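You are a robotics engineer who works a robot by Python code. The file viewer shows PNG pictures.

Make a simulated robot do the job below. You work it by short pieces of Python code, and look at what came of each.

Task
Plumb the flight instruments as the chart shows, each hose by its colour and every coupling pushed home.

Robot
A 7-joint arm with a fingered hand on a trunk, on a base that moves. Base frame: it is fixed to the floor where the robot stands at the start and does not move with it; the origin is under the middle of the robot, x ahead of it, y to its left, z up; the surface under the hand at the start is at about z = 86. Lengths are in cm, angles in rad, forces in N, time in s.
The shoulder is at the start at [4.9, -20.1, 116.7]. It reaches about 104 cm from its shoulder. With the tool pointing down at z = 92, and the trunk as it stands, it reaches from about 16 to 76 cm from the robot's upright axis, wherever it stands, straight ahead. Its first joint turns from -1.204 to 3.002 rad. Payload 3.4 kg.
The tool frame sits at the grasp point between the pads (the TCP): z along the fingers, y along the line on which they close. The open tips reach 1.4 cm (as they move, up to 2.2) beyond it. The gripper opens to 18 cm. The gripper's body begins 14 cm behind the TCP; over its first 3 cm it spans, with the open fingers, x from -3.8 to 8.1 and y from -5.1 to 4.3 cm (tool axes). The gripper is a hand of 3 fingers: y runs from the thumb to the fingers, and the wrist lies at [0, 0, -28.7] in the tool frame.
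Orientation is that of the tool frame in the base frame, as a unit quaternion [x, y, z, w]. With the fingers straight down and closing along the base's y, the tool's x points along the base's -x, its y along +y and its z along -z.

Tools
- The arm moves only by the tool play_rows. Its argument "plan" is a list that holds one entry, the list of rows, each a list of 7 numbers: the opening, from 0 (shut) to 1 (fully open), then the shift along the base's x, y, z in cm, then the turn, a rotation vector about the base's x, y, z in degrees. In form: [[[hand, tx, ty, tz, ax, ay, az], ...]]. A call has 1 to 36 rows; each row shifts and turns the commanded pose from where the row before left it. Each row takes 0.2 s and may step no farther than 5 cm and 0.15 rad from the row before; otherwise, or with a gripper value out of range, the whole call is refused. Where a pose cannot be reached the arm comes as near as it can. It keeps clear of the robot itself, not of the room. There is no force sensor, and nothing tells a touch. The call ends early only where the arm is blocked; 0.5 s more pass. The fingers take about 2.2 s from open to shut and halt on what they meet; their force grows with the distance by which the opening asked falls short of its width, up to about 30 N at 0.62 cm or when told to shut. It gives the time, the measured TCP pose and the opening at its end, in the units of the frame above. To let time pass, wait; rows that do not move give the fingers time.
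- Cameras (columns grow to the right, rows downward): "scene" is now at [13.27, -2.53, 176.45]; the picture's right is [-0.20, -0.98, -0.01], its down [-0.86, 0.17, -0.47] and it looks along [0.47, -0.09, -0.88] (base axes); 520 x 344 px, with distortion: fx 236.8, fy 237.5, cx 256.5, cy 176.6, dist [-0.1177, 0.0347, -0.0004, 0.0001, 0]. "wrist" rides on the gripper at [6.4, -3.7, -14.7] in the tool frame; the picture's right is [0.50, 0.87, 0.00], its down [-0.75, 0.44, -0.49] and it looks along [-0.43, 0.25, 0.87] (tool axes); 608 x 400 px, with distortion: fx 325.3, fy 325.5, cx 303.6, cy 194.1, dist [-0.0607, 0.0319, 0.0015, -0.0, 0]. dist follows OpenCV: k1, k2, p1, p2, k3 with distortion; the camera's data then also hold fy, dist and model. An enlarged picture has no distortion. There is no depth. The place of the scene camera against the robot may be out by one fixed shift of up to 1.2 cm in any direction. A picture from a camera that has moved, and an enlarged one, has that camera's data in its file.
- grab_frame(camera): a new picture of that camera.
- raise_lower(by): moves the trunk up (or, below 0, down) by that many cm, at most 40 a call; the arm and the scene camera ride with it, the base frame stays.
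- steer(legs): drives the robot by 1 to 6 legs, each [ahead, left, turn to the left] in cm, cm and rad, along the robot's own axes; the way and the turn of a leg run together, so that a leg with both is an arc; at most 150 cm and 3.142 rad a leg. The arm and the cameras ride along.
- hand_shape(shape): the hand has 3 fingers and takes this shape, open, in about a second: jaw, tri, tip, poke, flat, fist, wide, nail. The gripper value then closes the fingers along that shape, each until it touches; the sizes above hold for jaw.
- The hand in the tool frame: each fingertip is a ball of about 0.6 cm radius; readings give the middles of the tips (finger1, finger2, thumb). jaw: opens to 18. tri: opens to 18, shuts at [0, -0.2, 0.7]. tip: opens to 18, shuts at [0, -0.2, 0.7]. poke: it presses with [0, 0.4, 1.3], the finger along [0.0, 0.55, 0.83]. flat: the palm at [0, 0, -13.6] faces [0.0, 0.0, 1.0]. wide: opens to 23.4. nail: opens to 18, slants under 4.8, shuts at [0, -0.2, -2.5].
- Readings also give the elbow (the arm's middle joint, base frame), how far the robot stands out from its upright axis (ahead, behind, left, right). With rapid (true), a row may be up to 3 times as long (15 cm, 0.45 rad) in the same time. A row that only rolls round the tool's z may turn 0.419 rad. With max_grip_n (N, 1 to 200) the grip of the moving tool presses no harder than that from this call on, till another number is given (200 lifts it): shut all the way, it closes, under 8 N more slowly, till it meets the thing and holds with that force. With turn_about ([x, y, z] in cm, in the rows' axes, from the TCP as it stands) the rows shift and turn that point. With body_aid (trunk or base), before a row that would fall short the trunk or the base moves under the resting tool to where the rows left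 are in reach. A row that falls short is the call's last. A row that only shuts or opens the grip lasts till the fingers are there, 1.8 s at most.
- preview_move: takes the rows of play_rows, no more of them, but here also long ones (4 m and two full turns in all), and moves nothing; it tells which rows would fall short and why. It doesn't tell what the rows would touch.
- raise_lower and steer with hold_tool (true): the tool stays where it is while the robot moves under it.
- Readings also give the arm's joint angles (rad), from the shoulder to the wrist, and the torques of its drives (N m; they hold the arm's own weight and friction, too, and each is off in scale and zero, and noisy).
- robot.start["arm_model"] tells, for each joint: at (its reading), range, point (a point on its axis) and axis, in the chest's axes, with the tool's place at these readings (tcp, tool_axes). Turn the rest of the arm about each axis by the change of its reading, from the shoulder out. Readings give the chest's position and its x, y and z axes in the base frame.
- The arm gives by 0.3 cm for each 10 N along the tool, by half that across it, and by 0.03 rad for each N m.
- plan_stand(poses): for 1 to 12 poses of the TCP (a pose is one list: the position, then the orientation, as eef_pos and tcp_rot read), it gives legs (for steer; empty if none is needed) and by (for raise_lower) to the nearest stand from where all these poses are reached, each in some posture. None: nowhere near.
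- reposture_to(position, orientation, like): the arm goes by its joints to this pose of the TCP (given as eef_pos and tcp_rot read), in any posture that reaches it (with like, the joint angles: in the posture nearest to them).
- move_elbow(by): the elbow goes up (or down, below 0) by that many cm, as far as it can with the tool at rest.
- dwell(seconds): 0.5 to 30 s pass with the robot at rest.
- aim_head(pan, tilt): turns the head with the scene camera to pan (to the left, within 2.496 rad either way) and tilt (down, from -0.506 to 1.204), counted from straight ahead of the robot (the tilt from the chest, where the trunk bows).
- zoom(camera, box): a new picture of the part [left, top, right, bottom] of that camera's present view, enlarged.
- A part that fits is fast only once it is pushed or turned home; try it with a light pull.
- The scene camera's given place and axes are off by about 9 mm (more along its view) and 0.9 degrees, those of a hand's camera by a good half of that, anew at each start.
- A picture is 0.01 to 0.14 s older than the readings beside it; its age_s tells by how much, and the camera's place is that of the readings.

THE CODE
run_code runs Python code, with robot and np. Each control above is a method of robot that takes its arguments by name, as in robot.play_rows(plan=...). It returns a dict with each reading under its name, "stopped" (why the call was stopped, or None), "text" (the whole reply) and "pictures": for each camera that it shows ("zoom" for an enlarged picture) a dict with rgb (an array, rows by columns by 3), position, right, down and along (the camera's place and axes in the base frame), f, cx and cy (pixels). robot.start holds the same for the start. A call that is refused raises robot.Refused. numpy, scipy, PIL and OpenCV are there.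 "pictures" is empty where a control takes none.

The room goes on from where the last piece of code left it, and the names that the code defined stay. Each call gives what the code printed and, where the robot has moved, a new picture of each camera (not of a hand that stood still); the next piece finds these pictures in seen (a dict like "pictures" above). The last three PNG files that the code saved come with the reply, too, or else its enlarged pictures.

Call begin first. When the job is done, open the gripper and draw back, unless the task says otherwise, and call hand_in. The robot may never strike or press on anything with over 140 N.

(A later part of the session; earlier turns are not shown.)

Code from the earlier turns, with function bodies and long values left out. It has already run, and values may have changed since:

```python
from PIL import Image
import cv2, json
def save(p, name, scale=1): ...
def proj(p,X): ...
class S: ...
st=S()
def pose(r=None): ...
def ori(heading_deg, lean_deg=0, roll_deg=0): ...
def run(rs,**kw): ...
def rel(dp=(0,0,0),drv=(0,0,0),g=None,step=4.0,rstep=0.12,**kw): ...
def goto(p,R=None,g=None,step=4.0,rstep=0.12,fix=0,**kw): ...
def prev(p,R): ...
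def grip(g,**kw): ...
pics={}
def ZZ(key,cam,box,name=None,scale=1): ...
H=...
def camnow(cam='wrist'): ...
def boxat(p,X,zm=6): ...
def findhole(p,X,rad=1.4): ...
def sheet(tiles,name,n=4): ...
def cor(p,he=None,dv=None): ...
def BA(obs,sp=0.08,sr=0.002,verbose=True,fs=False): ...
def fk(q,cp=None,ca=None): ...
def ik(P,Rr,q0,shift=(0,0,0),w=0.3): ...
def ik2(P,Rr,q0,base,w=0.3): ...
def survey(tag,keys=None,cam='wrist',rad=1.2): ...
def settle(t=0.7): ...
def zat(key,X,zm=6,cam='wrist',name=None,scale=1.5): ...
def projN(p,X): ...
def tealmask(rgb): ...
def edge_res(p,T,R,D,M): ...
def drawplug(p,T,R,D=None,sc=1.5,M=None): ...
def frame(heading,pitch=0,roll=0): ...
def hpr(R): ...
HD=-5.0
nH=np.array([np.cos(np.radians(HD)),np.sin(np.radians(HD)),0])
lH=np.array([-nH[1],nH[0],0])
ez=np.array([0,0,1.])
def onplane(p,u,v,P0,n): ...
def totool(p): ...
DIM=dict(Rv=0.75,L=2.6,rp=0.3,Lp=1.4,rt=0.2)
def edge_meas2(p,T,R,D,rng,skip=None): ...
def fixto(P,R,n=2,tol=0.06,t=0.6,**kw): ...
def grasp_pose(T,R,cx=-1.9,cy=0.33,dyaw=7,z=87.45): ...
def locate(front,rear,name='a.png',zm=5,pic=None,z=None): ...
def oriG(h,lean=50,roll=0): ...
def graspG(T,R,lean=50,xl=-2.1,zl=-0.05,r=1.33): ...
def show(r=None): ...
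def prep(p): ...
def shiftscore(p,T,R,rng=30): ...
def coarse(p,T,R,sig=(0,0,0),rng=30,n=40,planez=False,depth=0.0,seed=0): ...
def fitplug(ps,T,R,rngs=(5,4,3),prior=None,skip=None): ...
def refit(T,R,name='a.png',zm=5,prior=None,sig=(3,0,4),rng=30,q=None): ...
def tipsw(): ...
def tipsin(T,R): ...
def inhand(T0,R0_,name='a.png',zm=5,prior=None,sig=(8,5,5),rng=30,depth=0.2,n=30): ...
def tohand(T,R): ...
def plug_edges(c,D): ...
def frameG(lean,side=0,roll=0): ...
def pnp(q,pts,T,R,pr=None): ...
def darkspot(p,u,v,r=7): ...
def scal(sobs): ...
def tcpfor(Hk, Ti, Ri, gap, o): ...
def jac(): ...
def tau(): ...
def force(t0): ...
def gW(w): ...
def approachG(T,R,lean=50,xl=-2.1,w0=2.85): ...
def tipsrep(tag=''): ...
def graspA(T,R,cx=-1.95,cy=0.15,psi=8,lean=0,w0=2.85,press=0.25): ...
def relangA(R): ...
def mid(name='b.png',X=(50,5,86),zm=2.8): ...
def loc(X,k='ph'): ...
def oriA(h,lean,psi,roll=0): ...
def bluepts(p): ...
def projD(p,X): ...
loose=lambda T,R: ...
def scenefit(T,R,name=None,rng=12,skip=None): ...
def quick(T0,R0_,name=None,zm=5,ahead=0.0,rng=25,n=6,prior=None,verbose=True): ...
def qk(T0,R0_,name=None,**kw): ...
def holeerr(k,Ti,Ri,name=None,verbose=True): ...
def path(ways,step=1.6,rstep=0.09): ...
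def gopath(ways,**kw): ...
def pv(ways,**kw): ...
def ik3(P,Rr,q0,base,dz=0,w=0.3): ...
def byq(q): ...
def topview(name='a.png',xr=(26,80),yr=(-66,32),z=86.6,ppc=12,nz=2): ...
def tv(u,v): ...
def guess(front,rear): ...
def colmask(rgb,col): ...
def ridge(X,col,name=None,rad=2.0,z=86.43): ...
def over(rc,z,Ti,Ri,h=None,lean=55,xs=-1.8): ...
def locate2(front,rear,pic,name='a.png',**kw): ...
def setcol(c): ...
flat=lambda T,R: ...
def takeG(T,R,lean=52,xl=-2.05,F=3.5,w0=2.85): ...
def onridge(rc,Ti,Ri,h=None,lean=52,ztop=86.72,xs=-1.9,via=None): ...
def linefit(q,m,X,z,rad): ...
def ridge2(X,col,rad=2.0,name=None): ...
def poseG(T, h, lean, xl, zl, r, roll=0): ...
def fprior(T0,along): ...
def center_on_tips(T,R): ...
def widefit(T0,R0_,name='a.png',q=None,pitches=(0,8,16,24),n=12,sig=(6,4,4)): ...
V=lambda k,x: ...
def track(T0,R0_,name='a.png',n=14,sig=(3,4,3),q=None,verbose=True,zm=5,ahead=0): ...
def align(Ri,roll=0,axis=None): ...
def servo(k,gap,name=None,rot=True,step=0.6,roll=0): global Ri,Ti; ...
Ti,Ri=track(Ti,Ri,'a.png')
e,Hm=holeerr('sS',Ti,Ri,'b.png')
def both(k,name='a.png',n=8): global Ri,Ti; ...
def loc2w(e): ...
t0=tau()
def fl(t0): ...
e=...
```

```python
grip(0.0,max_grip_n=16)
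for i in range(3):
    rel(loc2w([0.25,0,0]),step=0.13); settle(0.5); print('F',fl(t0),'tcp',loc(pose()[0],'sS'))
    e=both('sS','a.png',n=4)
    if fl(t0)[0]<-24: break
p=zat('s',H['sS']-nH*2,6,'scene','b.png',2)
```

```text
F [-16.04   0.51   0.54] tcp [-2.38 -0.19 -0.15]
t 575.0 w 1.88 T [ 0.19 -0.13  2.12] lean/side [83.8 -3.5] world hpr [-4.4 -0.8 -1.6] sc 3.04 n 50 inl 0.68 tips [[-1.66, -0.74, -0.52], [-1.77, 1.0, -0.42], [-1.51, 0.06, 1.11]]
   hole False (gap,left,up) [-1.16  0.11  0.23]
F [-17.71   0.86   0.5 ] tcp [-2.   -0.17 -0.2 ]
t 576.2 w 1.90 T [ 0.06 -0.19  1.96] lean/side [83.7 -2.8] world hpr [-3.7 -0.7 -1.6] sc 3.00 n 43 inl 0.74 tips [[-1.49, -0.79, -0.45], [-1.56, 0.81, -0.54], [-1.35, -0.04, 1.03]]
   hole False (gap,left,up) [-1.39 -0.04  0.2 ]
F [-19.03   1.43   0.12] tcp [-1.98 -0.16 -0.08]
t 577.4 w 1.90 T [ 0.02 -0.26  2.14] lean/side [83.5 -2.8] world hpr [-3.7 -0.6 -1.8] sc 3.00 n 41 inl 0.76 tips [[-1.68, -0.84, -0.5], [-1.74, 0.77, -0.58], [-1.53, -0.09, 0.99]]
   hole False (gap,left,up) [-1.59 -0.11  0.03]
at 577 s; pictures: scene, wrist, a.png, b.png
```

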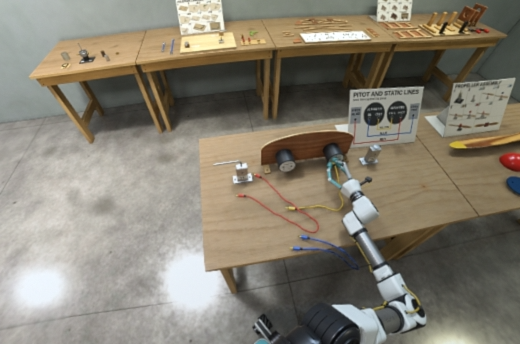

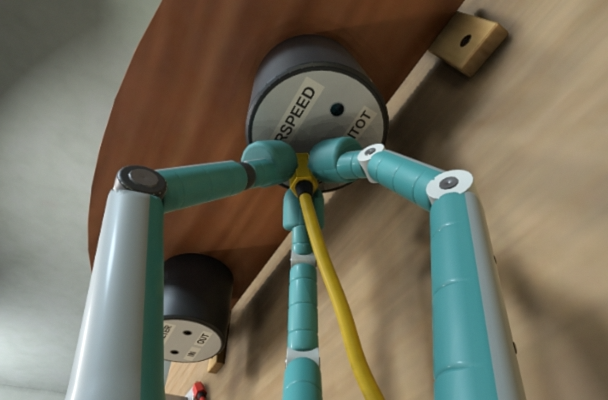

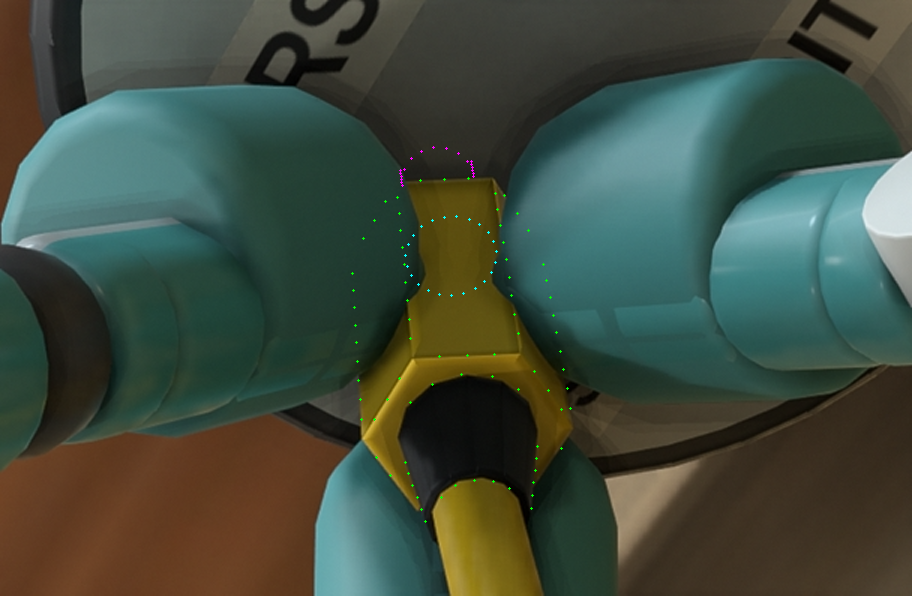

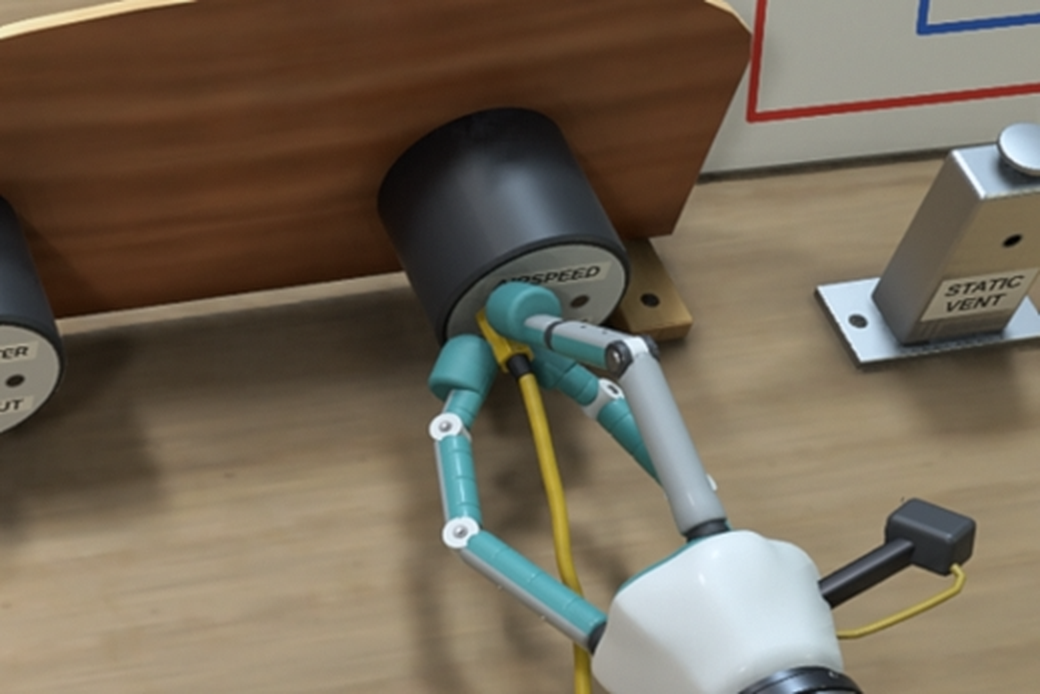

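```python
def conepos(k,name=None):
    q=cor(zat('s',H[k]-nH*2,6,'scene',name,2)); uv=proj(q,H[k]-nH*3.15); return q,darkspot(q,*uv,r=6),darkspot(q,*proj(q,H[st.ref]),r=6)
def conerep(k):
    q,c,r_=conepos(k); a=proj(q,H[k]-nH*3.1); b=proj(q,H[k]-nH*4.1); r0=proj(q,H[st.ref]); d=(c-(r_-r0))-a
    print('   cone back by %.2f cm (ref shift %s)'%(d@(b-a)/((b-a)@(b-a)),(r_-r0).round(1)),'F',fl(t0),'tcp',loc(pose()[0],k))
st.ref='sP'; conerep('sS')
rel(loc2w([0.25,0,0]),step=0.13); settle(0.5); conerep('sS')
for i in range(5):
    rel(loc2w([-0.3,0,0]),step=0.15); settle(0.5); conerep('sS')
    if fl(t0)[0]>4: break
```

```text
cone back by -0.01 cm (ref shift [ 0.2 -1. ]) F [-19.03   1.43   0.12] tcp [-1.98 -0.16 -0.08]
   cone back by -0.04 cm (ref shift [ 0.3 -1.1]) F [-23.58   1.74  -0.24] tcp [-1.93 -0.13 -0.09]
   cone back by -0.05 cm (ref shift [ 0.3 -1.1]) F [-16.48   1.77  -1.22] tcp [-1.97 -0.14 -0.09]
   cone back by -0.05 cm (ref shift [ 0.3 -1. ]) F [-11.69   0.77  -0.88] tcp [-2.02 -0.12 -0.11]
   cone back by -0.04 cm (ref shift [ 0.3 -1. ]) F [-3.74  0.71 -0.78] tcp [-2.07 -0.16 -0.2 ]
   cone back by -0.07 cm (ref shift [ 0.2 -1. ]) F [ 4.42 -0.74 -0.2 ] tcp [-2.09 -0.03 -0.22]
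at 584 s; pictures: scene, wrist, 845_zoom.png, 849_zoom.png, 853_zoom.png
```

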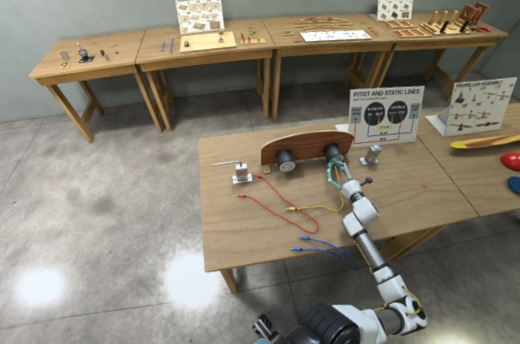

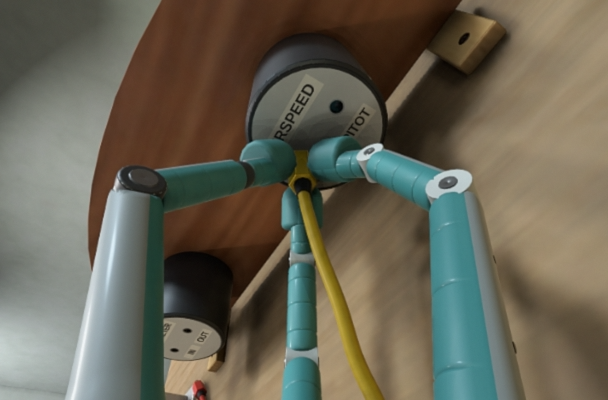

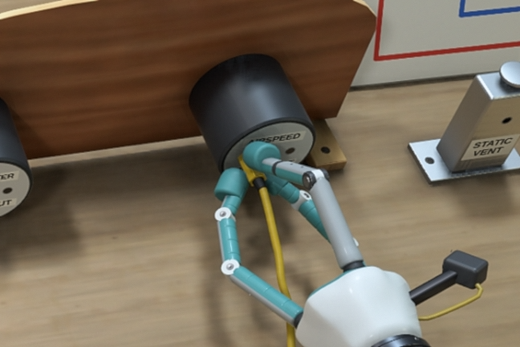

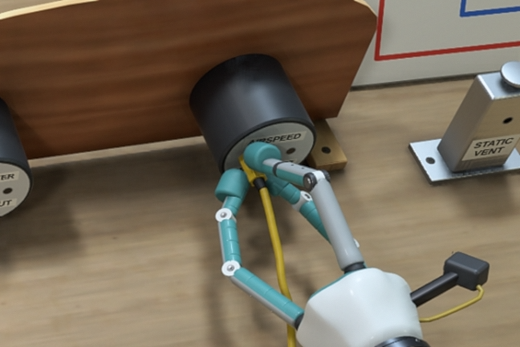

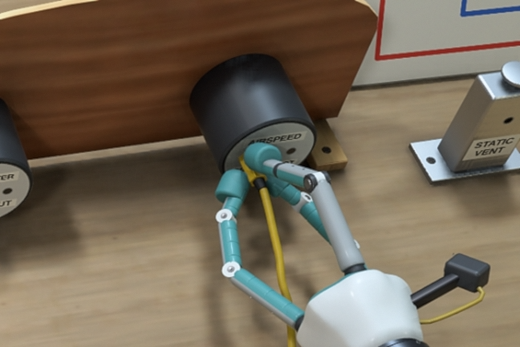

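```python
def release(w=3.6):
    grip(gW(w)); settle(0.5); rel(loc2w([-2.0,0,0.3]),step=0.7); rel(loc2w([-1.0,0,5]),step=1.2); settle(0.5)
rel(loc2w([0.2,0,0]),step=0.1); settle(0.5); release(); show(); conerep('sS')
p=zat('s',H['sS']-nH*2,6,'scene','a.png',2)
r=robot.move_elbow(by=12); st.last=r; settle(); show()
print(pv([([58,-27,102],oriG(10,55))]))
```

```text
t 590.1 p [ 63.52 -32.28  98.19] zt head -0.9 lean 82.9 side -0.3 w 3.53 tips [[2.16, 1.21, 0.72], [-2.07, 1.19, 0.69], [0.01, -2.42, 0.7]] q [-0.742, 0.742, 0.876, 1.955, 0.384, -0.236, -2.492] elbow [-1.62, -27.74, 97.35]
   cone back by 0.16 cm (ref shift [ 0.5 -1.1]) F [ 3.09  0.68 -0.24] tcp [-5.01 -0.12  5.03]
t 592.3 p [ 63.36 -32.34  98.09] zt head -0.9 lean 82.9 side -0.3 w 3.53 tips [[2.16, 1.21, 0.72], [-2.07, 1.19, 0.69], [0.01, -2.42, 0.7]] q [-0.866, 0.808, 0.869, 1.815, -0.325, -0.073, -1.702] elbow [-1.37, -29.48, 100.82]
(6, 'every row is in reach')
at 592 s; pictures: scene, wrist, a.png
```

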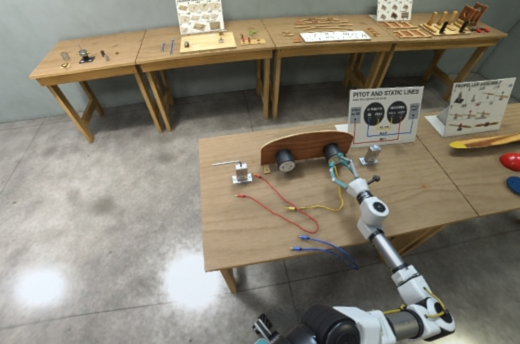

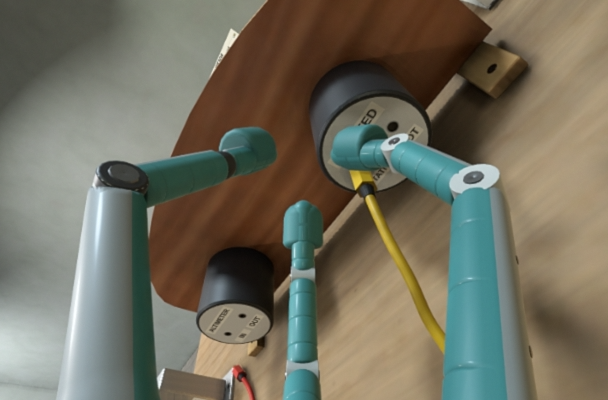

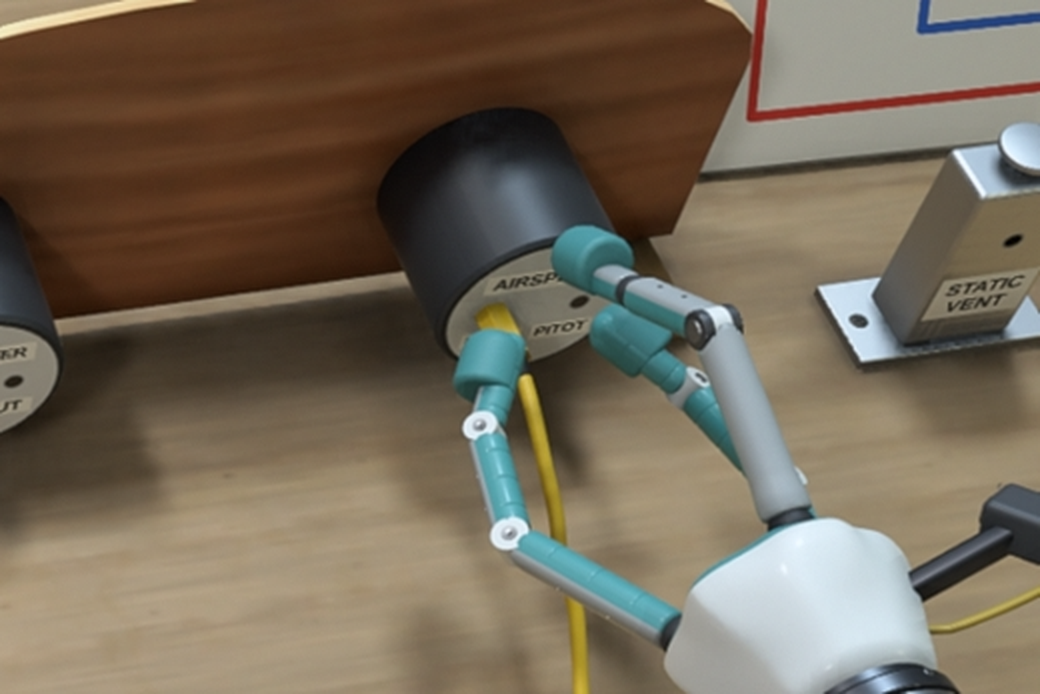

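```python
gopath([([60,-28,101],oriG(35,76)),([59,-30,102],oriG(55,55))],step=2.5,rstep=0.1); settle(); show()
def sideview(k,name='a.png',dz=8,back=7,lean=40):
    o=oriG(85,lean); c=o.apply(st.w0['position']); P=H[k]-nH*1.0-lH*(back+8)+[0,0,dz+14]-c
    grip(0.45)
    if gopath([(P,o)],step=3,rstep=0.11):
        settle(0.8); q=cor(zat('side',H[k]-nH*1.5,6)); print('cam',loc(q['position'],k))
        T,R=H[k].copy(),frame(HD); best=None
        for ro in (-20,-10,0,10,20,30):
            sc,T1,R1=coarse(q,T,frame(HD,0,ro),(0,0,0),25)
            if best is None or sc>best[0]: best=(sc,T1,R1)
        T,R,_,info=fitplug([q],best[1],best[2],skip=lambda P,k_:k_[0] in('pin','tip'),prior=lambda T,R:np.array([(T[2]-H[k][2])/0.05]))
        print('plug front',loc(T,k),hpr(R),info['n'],info['inl']); save(q,name,1.5)
sideview('sS'); show()
```

```text
t 596.4 p [ 59.09 -29.91 102.34] zt head 54.9 lean 55.0 side 0.3 w 3.53 tips [[2.16, 1.21, 0.72], [-2.07, 1.19, 0.69], [0.01, -2.42, 0.7]] q [-0.881, 1.293, 1.253, 0.918, -0.895, 1.548, -1.431] elbow [14.1, -32.06, 111.18]
would fall short: row 3, 4, 5, 6 (row 3: the arm is stretched; short by 1.1 cm and 0.07 rad; no clear posture reaches the last pose from here; it does with the base 0.0 cm ahead and -20.0 to the left; it does with the tool turned by [-0.384, -0.244, -0.244] rad about the base axes; with body_aid the robot looks for a place from which the rows are in reach)
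t 597.7 p [ 59.09 -29.91 102.34] zt head 54.9 lean 55.0 side 0.3 w 8.05 tips [[4.03, 2.28, 0.71], [-4.08, 2.33, 0.75], [-0.03, -4.74, 0.74]] q [-0.881, 1.293, 1.253, 0.918, -0.895, 1.548, -1.431] elbow [14.1, -32.06, 111.18]
at 598 s; pictures: scene, wrist
```

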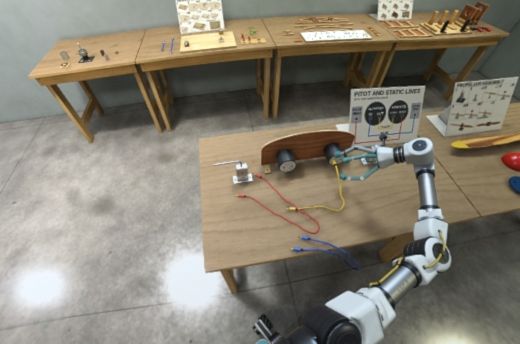

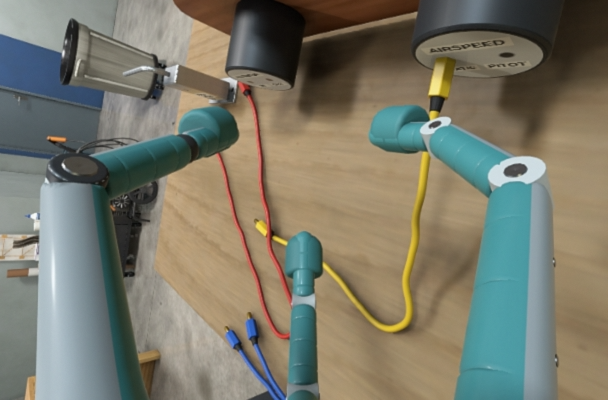

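```python
def seat(k,name='a.png'):
    q=cor(zat('side',H[k]-nH*1.3,6)); best=None
    for ro in (-20,-10,0,10,20,30):
        sc,T1,R1=coarse(q,H[k].copy(),frame(HD,0,ro),(0,0,0),25)
        if best is None or sc>best[0]: best=(sc,T1,R1)
    T,R,_,info=fitplug([q],best[1],best[2],skip=lambda P,k_:k_[0] in('pin','tip'),prior=lambda T,R:np.array([(T[2]-H[k][2])/0.05]))
    print('cam',loc(q['position'],k),'plug front',loc(T,k),hpr(R),info['n'],info['inl']); save(q,name,1.5)
seat('sS')
topview('b.png')
```

```text
cam [ -9.02 -10.88  21.37] plug front [ 0.13 -0.13 -0.09] [-5.37  0.   -1.7 ] 67 0.7910447761194029
at 598 s; pictures: a.png, b.png
```

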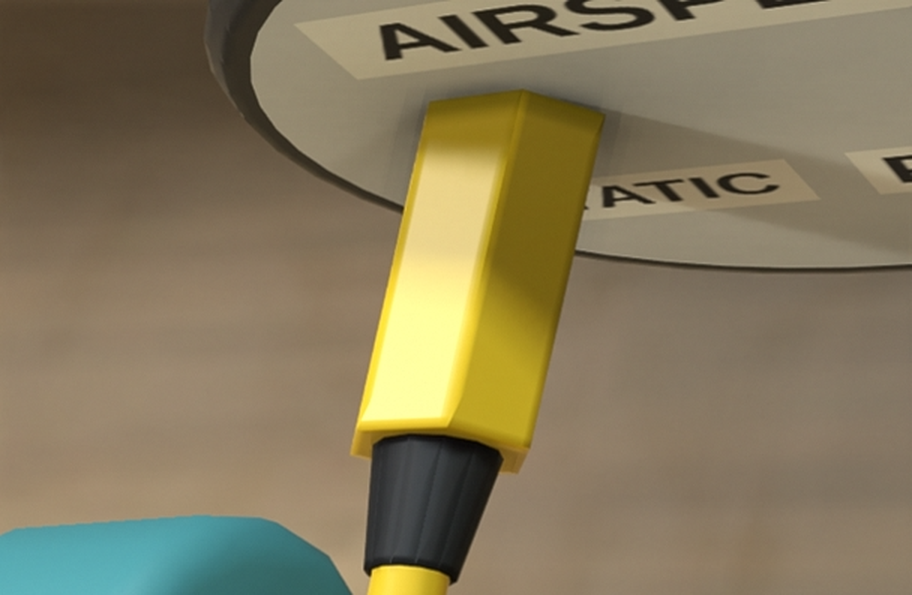

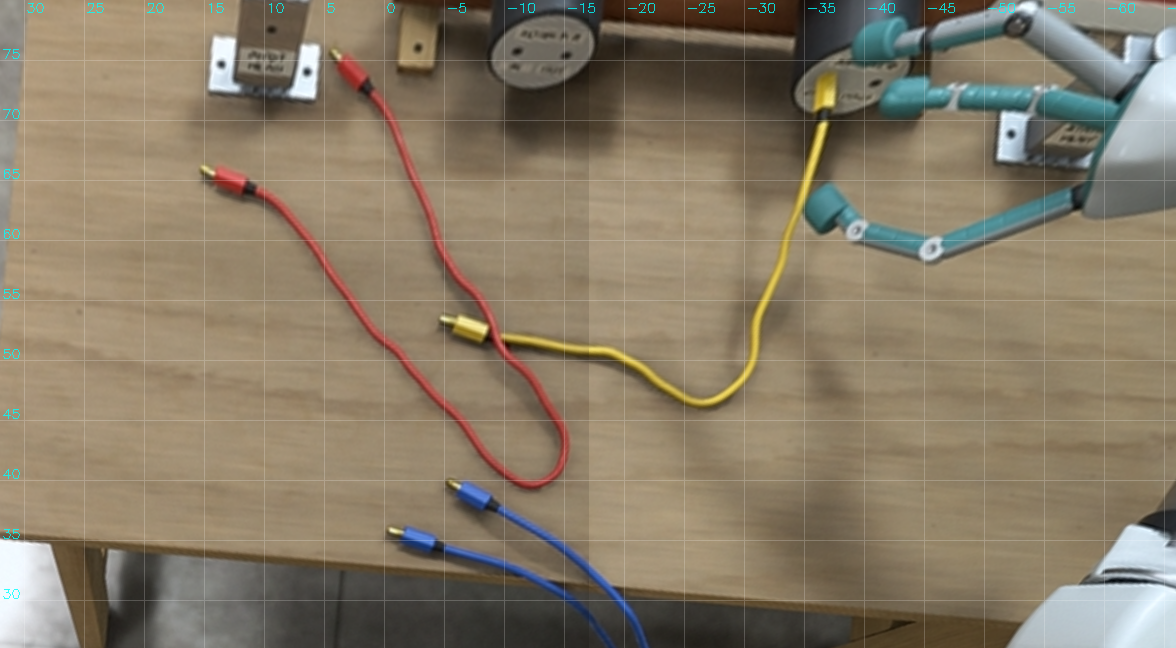

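```python
show(); topview('a.png'); mid('b.png',(52,-8,86),2.8)
print(st.last['text'])
```

```text
t 597.7 p [ 59.09 -29.91 102.34] zt head 54.9 lean 55.0 side 0.3 w 8.05 tips [[4.03, 2.28, 0.71], [-4.08, 2.33, 0.75], [-0.03, -4.74, 0.74]] q [-0.881, 1.293, 1.253, 0.918, -0.895, 1.548, -1.431] elbow [14.1, -32.06, 111.18]
t: 597.7
eef_pos: [59.09, -29.91, 102.34]
tcp_rot: [0.845, -0.27, 0.138, -0.441]
grip_width: 8.05
shape: jaw
fingertips: [[4.03, 2.28, 0.71], [-4.08, 2.33, 0.75], [-0.03, -4.74, 0.74]]
joint angles: [-0.881, 1.293, 1.253, 0.918, -0.895, 1.548, -1.431]
joint torques: [0.94, 14.21, 9.53, 2.83, 1.0, -0.03, 0.15]
elbow: [14.1, -32.06, 111.18]
joints allow a turn about the tool's z of: [4.363, -1.571]
trunk travel left (down, up): [-27.1, 27.2]
robot x, y, heading: [-7.79, 21.89, 0.401]
stands out: [45.1, 28.6, 25.6, 94.4]
chest position: [-4.45, 22.25, 116.39]
chest axes: [[0.9155, 0.3894, -0.1014], [-0.3907, 0.9205, 0.0076], [0.0963, 0.0326, 0.9948]]
head pan, tilt: [-0.679, 0.922]
at 598 s; pictures: a.png, b.png
```

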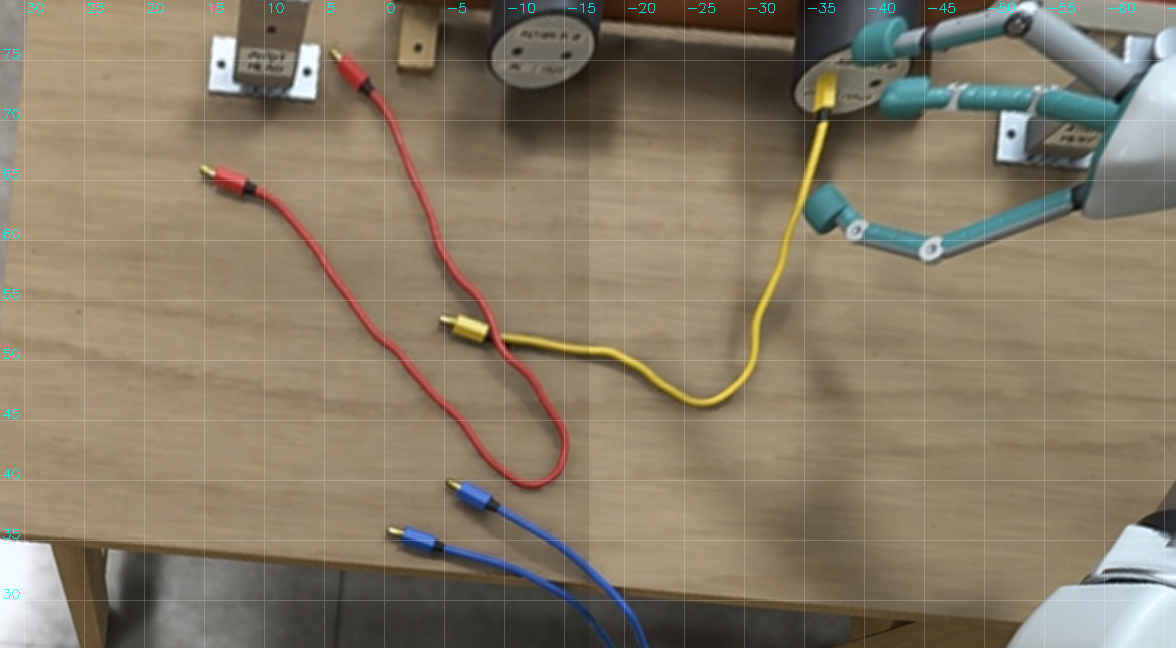

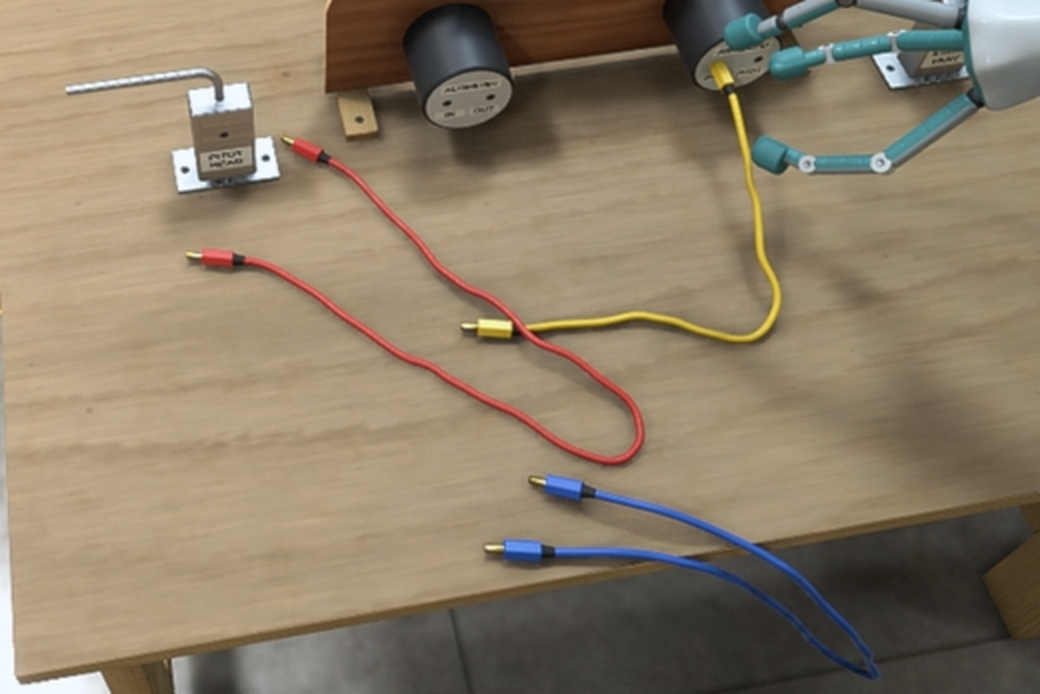

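```python
o=ori(35)
P=np.array([48.5,-11.5,96.0])
print(pv([([52,-22,106],oriG(60,25)),(P,o)],step=4,rstep=0.12))
o2=ori(35+180)
for nm,oo in (('35',o),('215',o2)):
    print(nm,ik3(P,oo,np.array(st.last['joint angles']),st.last['robot x, y, heading']))
```

```text
(22, 'every row is in reach')
35 (array([-0.64,  1.46,  1.02,  1.73, -1.61,  1.87,  1.43]), 0.01, 0.14, array([ 19.78, -30.06, 114.5 ]))
215 (array([-0.64,  1.46,  1.02,  1.73, -1.61,  1.87, -1.71]), 0.01, 0.14, array([ 19.78, -30.06, 114.5 ]))
at 598 s; pictures: scene, wrist
```

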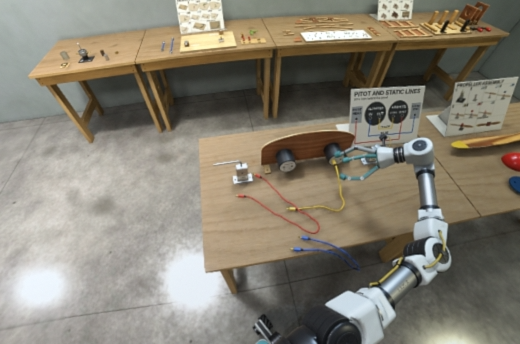

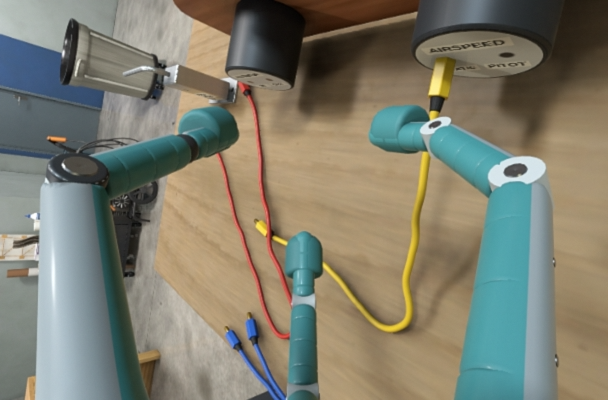

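```python
grip(gW(2.6))
gopath([([52,-22,106],oriG(60,25)),([48.5,-11.5,91.5],ori(35))],step=4,rstep=0.12); settle(); show()
out=ridge2([48.8,-11.5],'red',rad=1.8,name='a.png')
```

```text
t 605.2 p [ 48.48 -11.35  91.71] zt head -90.7 lean 0.4 side 0.2 w 2.46 tips [[1.67, 1.01, 0.69], [-1.57, 0.93, 0.75], [-0.01, -1.91, 0.81]] q [-0.855, 1.443, 1.141, 1.792, -1.614, 1.768, 1.457] elbow [19.21, -30.64, 113.91]
86.4 [ 48.53 -11.22  86.4 ] [ 49.14 -11.79  86.4 ] 0.83 [44.23 49.2 ]
87.0 [ 48.58 -11.28  87.  ] [ 48.88 -11.57  87.  ] 0.41 [45.49 49.24]
87.6 [ 48.63 -11.34  87.6 ] [ 48.61 -11.34  87.6 ] -0.02 [46.65 49.45]
at 605 s; pictures: scene, wrist, a.png
```

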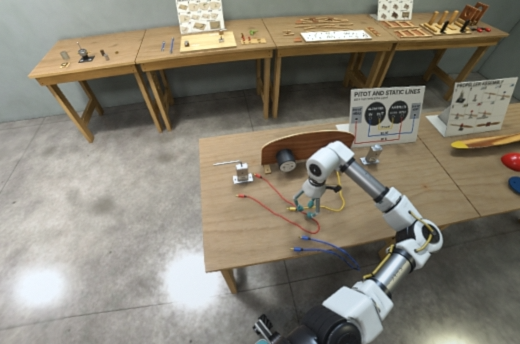

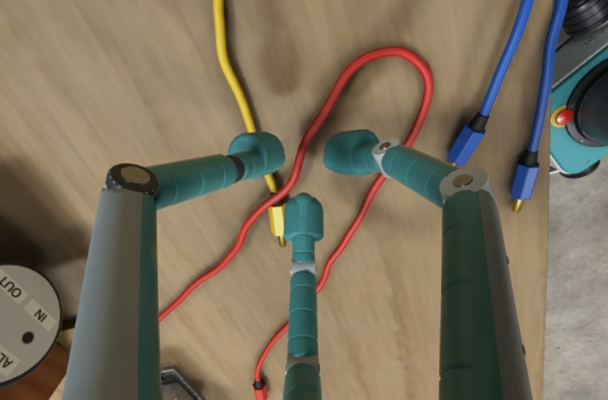

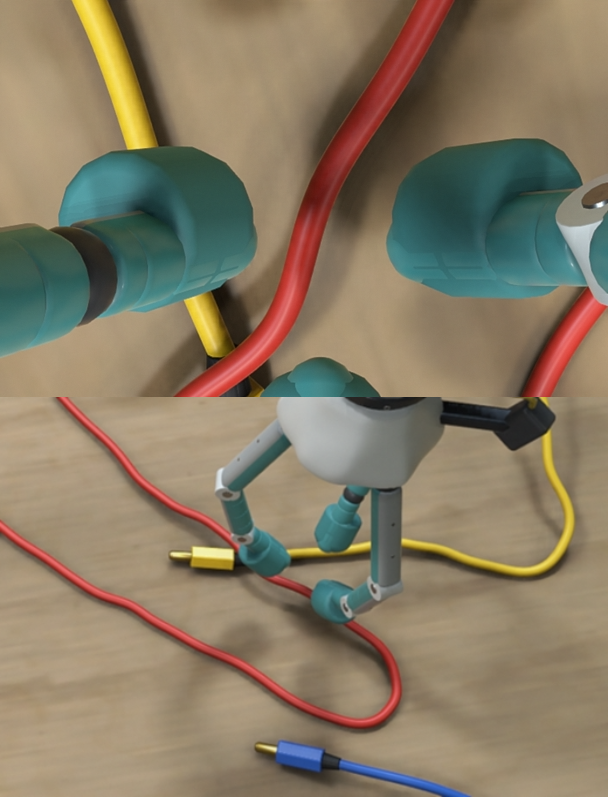

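```python
F=frame(45); P=np.array([48.4,-11.5,87.5])+F@np.array([0,0.25,0]); o=ori(45)
fixto(P+[0,0,1.5],o,1,step=1.0); t0=tau(); goto(P,o,step=0.4); settle(0.5); print(force(t0),tipsw())
grip(0.0,max_grip_n=4); settle(0.5); print(st.last['grip_width'])
rel([0,0,2.5],step=0.6); settle(0.5); print(st.last['grip_width'])
p=zat('s',[50,-8,87],5,'scene','a.png',2)
```

```text
[0.24 0.24 0.24] [[ 46.26 -11.85  86.76]
 [ 48.61  -9.62  86.69]
 [ 49.51 -12.73  86.65]]
0.0
0.0
at 613 s; pictures: scene, wrist, a.png
```

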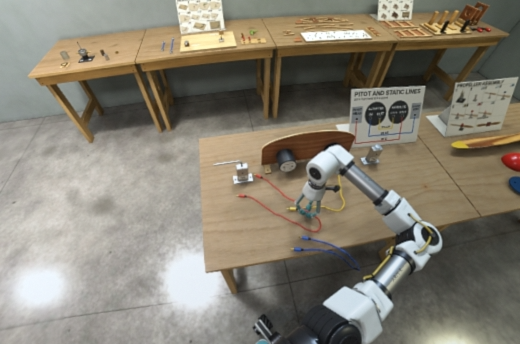

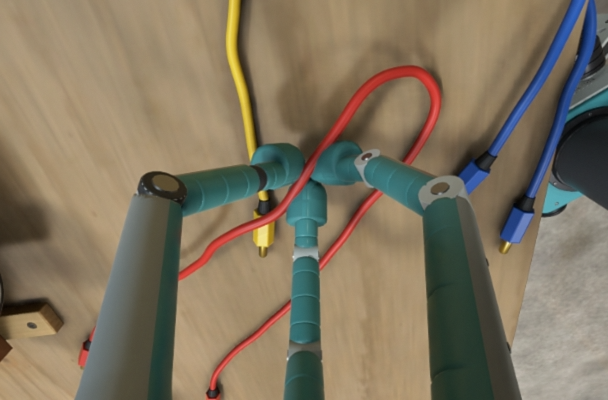

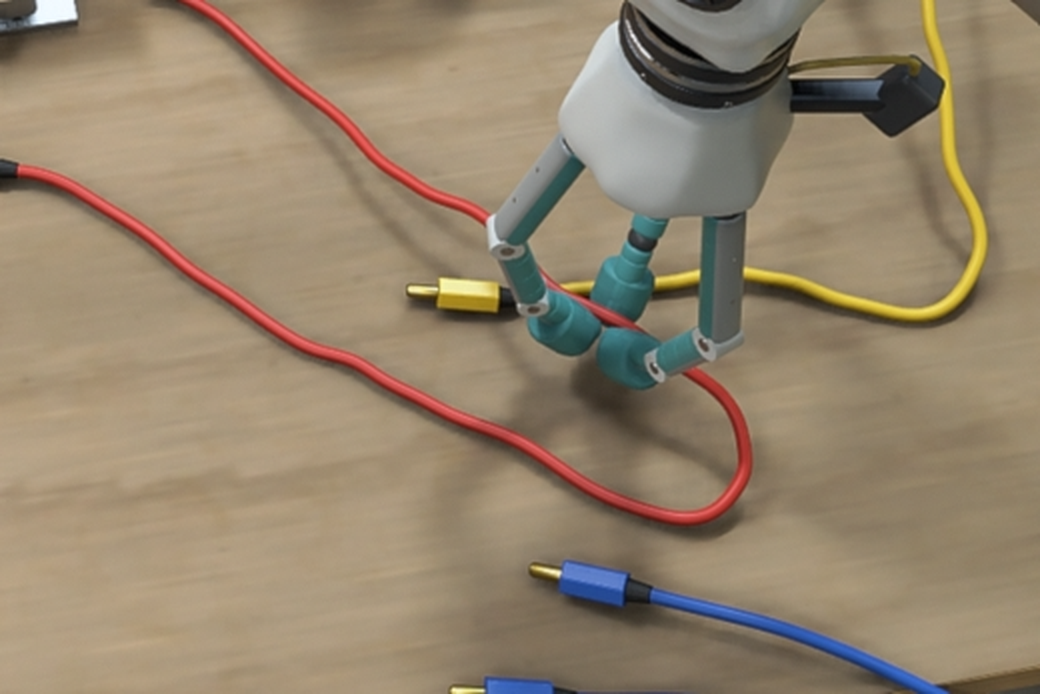

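```python
gopath([([52,-7.5,90.8],ori(40)),([52.5,-1.5,90.5],ori(35))],step=1.0,rstep=0.06); settle(0.8)
p=zat('s',[54,-4,87],3.5,'scene','a.png',2)
```

```text
at 617 s; pictures: scene, wrist, a.png
```

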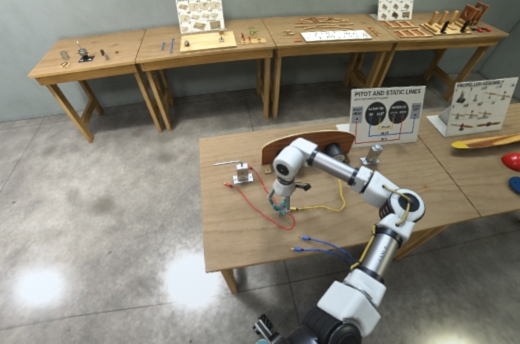

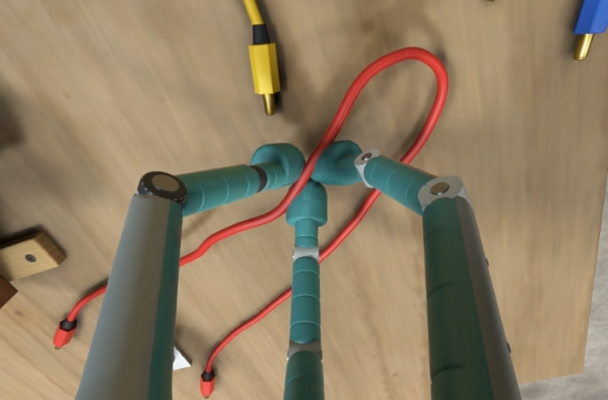

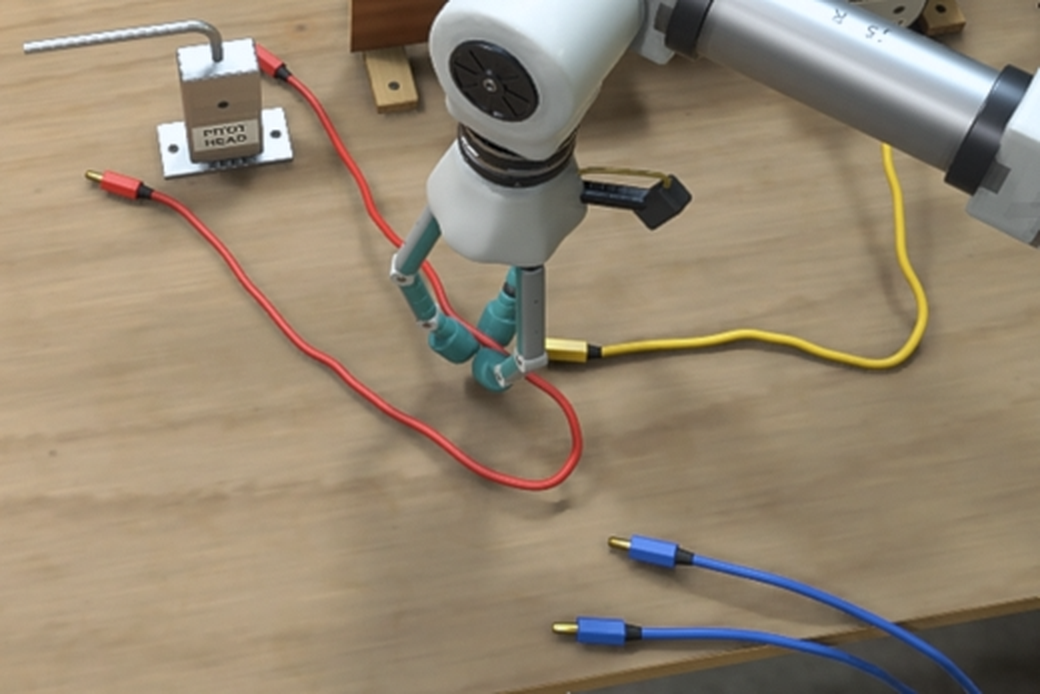

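```python
gopath([([49.0,-3.2,89.6],ori(35)),([48.8,-3.4,87.7],ori(35))],step=0.8,rstep=0.06); settle(0.5)
grip(gW(2.8)); settle(0.6); rel([0,0,3],step=0.8); settle(0.3)
gopath([([46,-14,100],oriG(72,40))],step=3,rstep=0.12); settle(); topview('a.png')
```

```text
Traceback (most recent call last):
  File "code98", line 2, in <module>
    grip(gW(2.8)); settle(0.6); rel([0,0,3],step=0.8); settle(0.3)
                                                       ~~~~~~^^^^^
  File "code18", line 3, in settle
    st.last=robot.dwell(seconds=t)
            ~~~~~~~~~~~^^^^^^^^^^^
Refused: 0.3 is not a number from 0.5 to 30
at 623 s; pictures: scene, wrist
```

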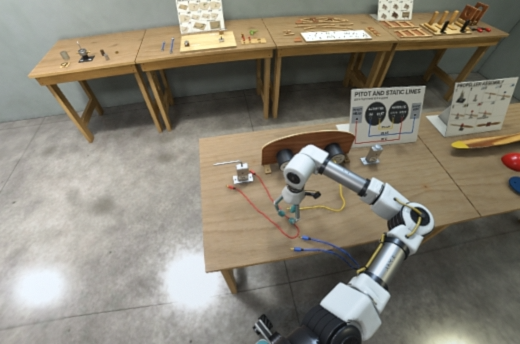

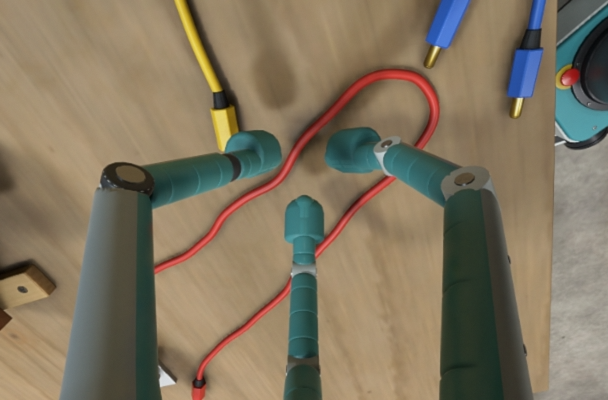

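```python
def settle(t=0.7):
    st.last=robot.dwell(seconds=max(0.5,t))
gopath([([46,-16,100],oriG(72,40))],step=3,rstep=0.12); settle(); topview('a.png'); show()
```

```text
t 628.4 p [ 45.93 -16.02 100.1 ] zt head 71.9 lean 40.3 side -0.2 w 2.77 tips [[1.8, 1.07, 0.71], [-1.72, 1.03, 0.75], [-0.01, -2.16, 0.68]] q [-0.663, 1.065, 1.304, 1.588, -1.258, 1.791, -1.145] elbow [8.78, -31.19, 104.17]
at 628 s; pictures: scene, wrist, a.png
```

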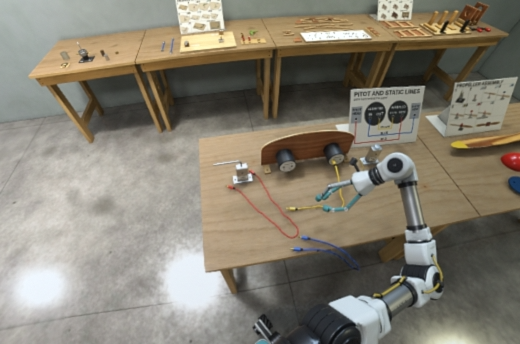

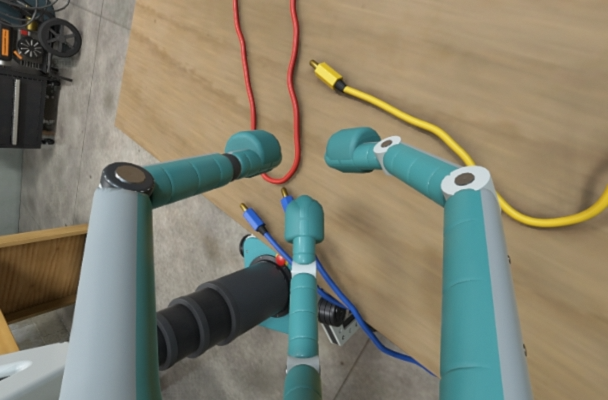

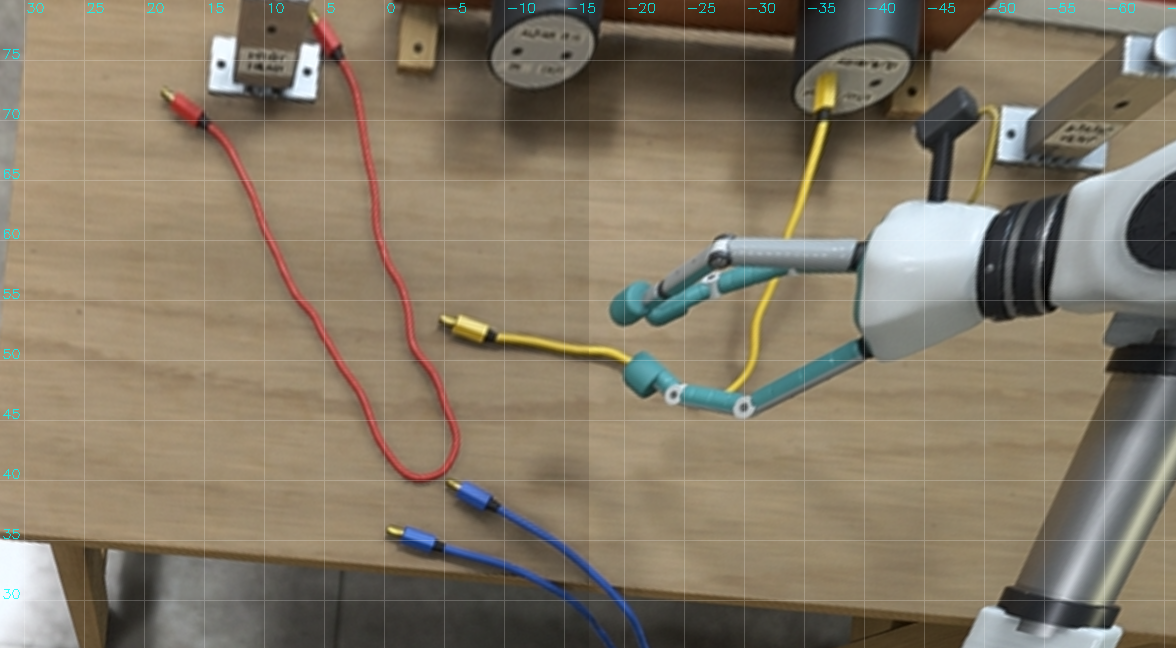

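```python
setcol('yellow')
Tg,Rg=guess(tv(455,324),tv(488,333)); print(Tg,hpr(Rg))
P,o=graspG(Tg,Rg,52)
if gopath([(P+[-0.5,-1,3.0],o)],step=3,rstep=0.12):
    settle(); show()
    Tg,Rg=refit(Tg,Rg,'a.png',4.5,sig=(4,0,6),rng=60)
    c,dv=linefit(cor(pics['g']),colmask(pics['g']['rgb'],'red'),Tg+Rg[:,0]*4,86.42,2.5); print(c,np.degrees(np.arctan2(dv[1],dv[0])))
```

```text
[52.97 -6.04 86.75] [74.74 -0.    0.  ]
t 630.7 p [52.01 -9.32 90.44] zt head 75.0 lean 51.8 side 0.2 w 2.77 tips [[1.8, 1.07, 0.71], [-1.72, 1.03, 0.75], [-0.01, -2.16, 0.68]] q [-0.52, 1.047, 0.848, 1.494, -1.127, 1.478, -1.358] elbow [10.97, -29.96, 100.76]
plug [52.97 -5.99 86.73] [70.39 -0.46 -1.87] sc 4.37 76 med 0.29 inl 0.93 sd [0.   0.01 0.01] [0.14 0.17 0.07]
[54.3  -2.07 86.42] 5.78177001351646
at 631 s; pictures: scene, wrist, a.png
```

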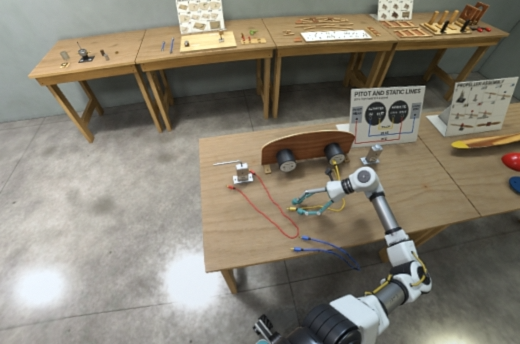

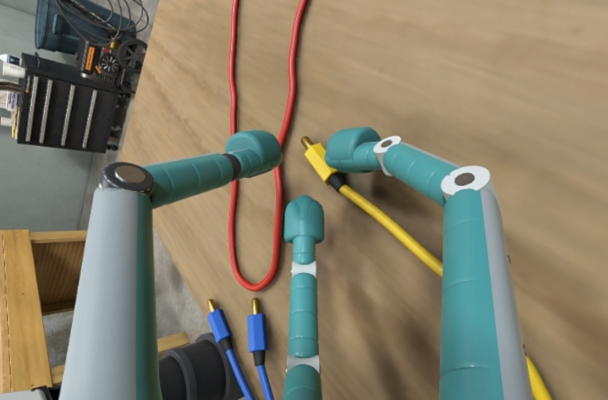

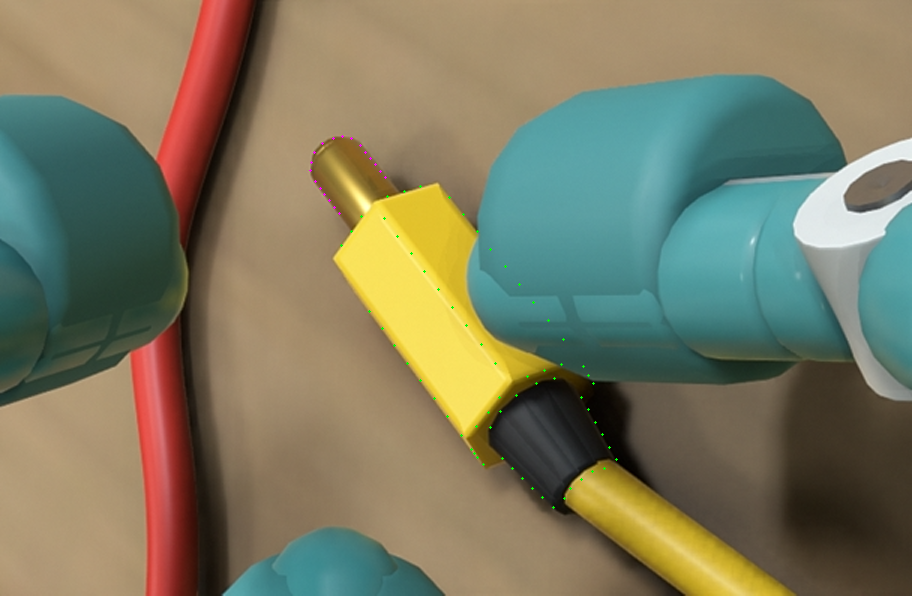

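```python
t0=takeG(Tg,Rg,52,-1.85,3.5)
Ti,Ri=tohand(Tg,Rg)
rel([0,0,1.3],step=0.45); settle(0.5)
Ti,Ri=qk(Ti,Ri,'a.png',n=10)
q=st.qw
```

```text
above [[-2.19, -1.94, 0.38], [-2.12, 1.58, 0.5], [-0.24, -0.22, 3.02]]
down [52.27 -8.02 87.84] [[-2.15, -1.65, -0.09], [-2.2, 1.8, 0.03], [-0.31, -0.09, 2.4]] [-0.1  -0.56  4.02]
2.06 [[-1.9, -1.36, -0.19], [-1.79, 1.41, -0.12], [-0.42, -0.04, 1.7]] [-0.92 -1.23  5.52]
1.76 [[-1.86, -1.39, 0.01], [-1.9, 1.28, 0.07], [-0.64, -0.12, 1.67]] [0.82 0.23 6.8 ]
1.14 [[-1.82, -1.37, -0.21], [-1.8, 1.17, -0.19], [-0.96, -0.03, 0.85]] [-0.03 -0.34  3.83]
t 646.5 w 1.02 T [ 0.   -0.74  2.11] lean/side [44.1  4.3] world hpr [74.6  8.   4.4] sc 2.19 n 27 inl 0.89 tips [[-1.98, -0.79, 0.39], [-1.76, 1.21, 0.14], [-1.37, 0.24, 0.99]]
at 647 s; pictures: scene, wrist, a.png
```

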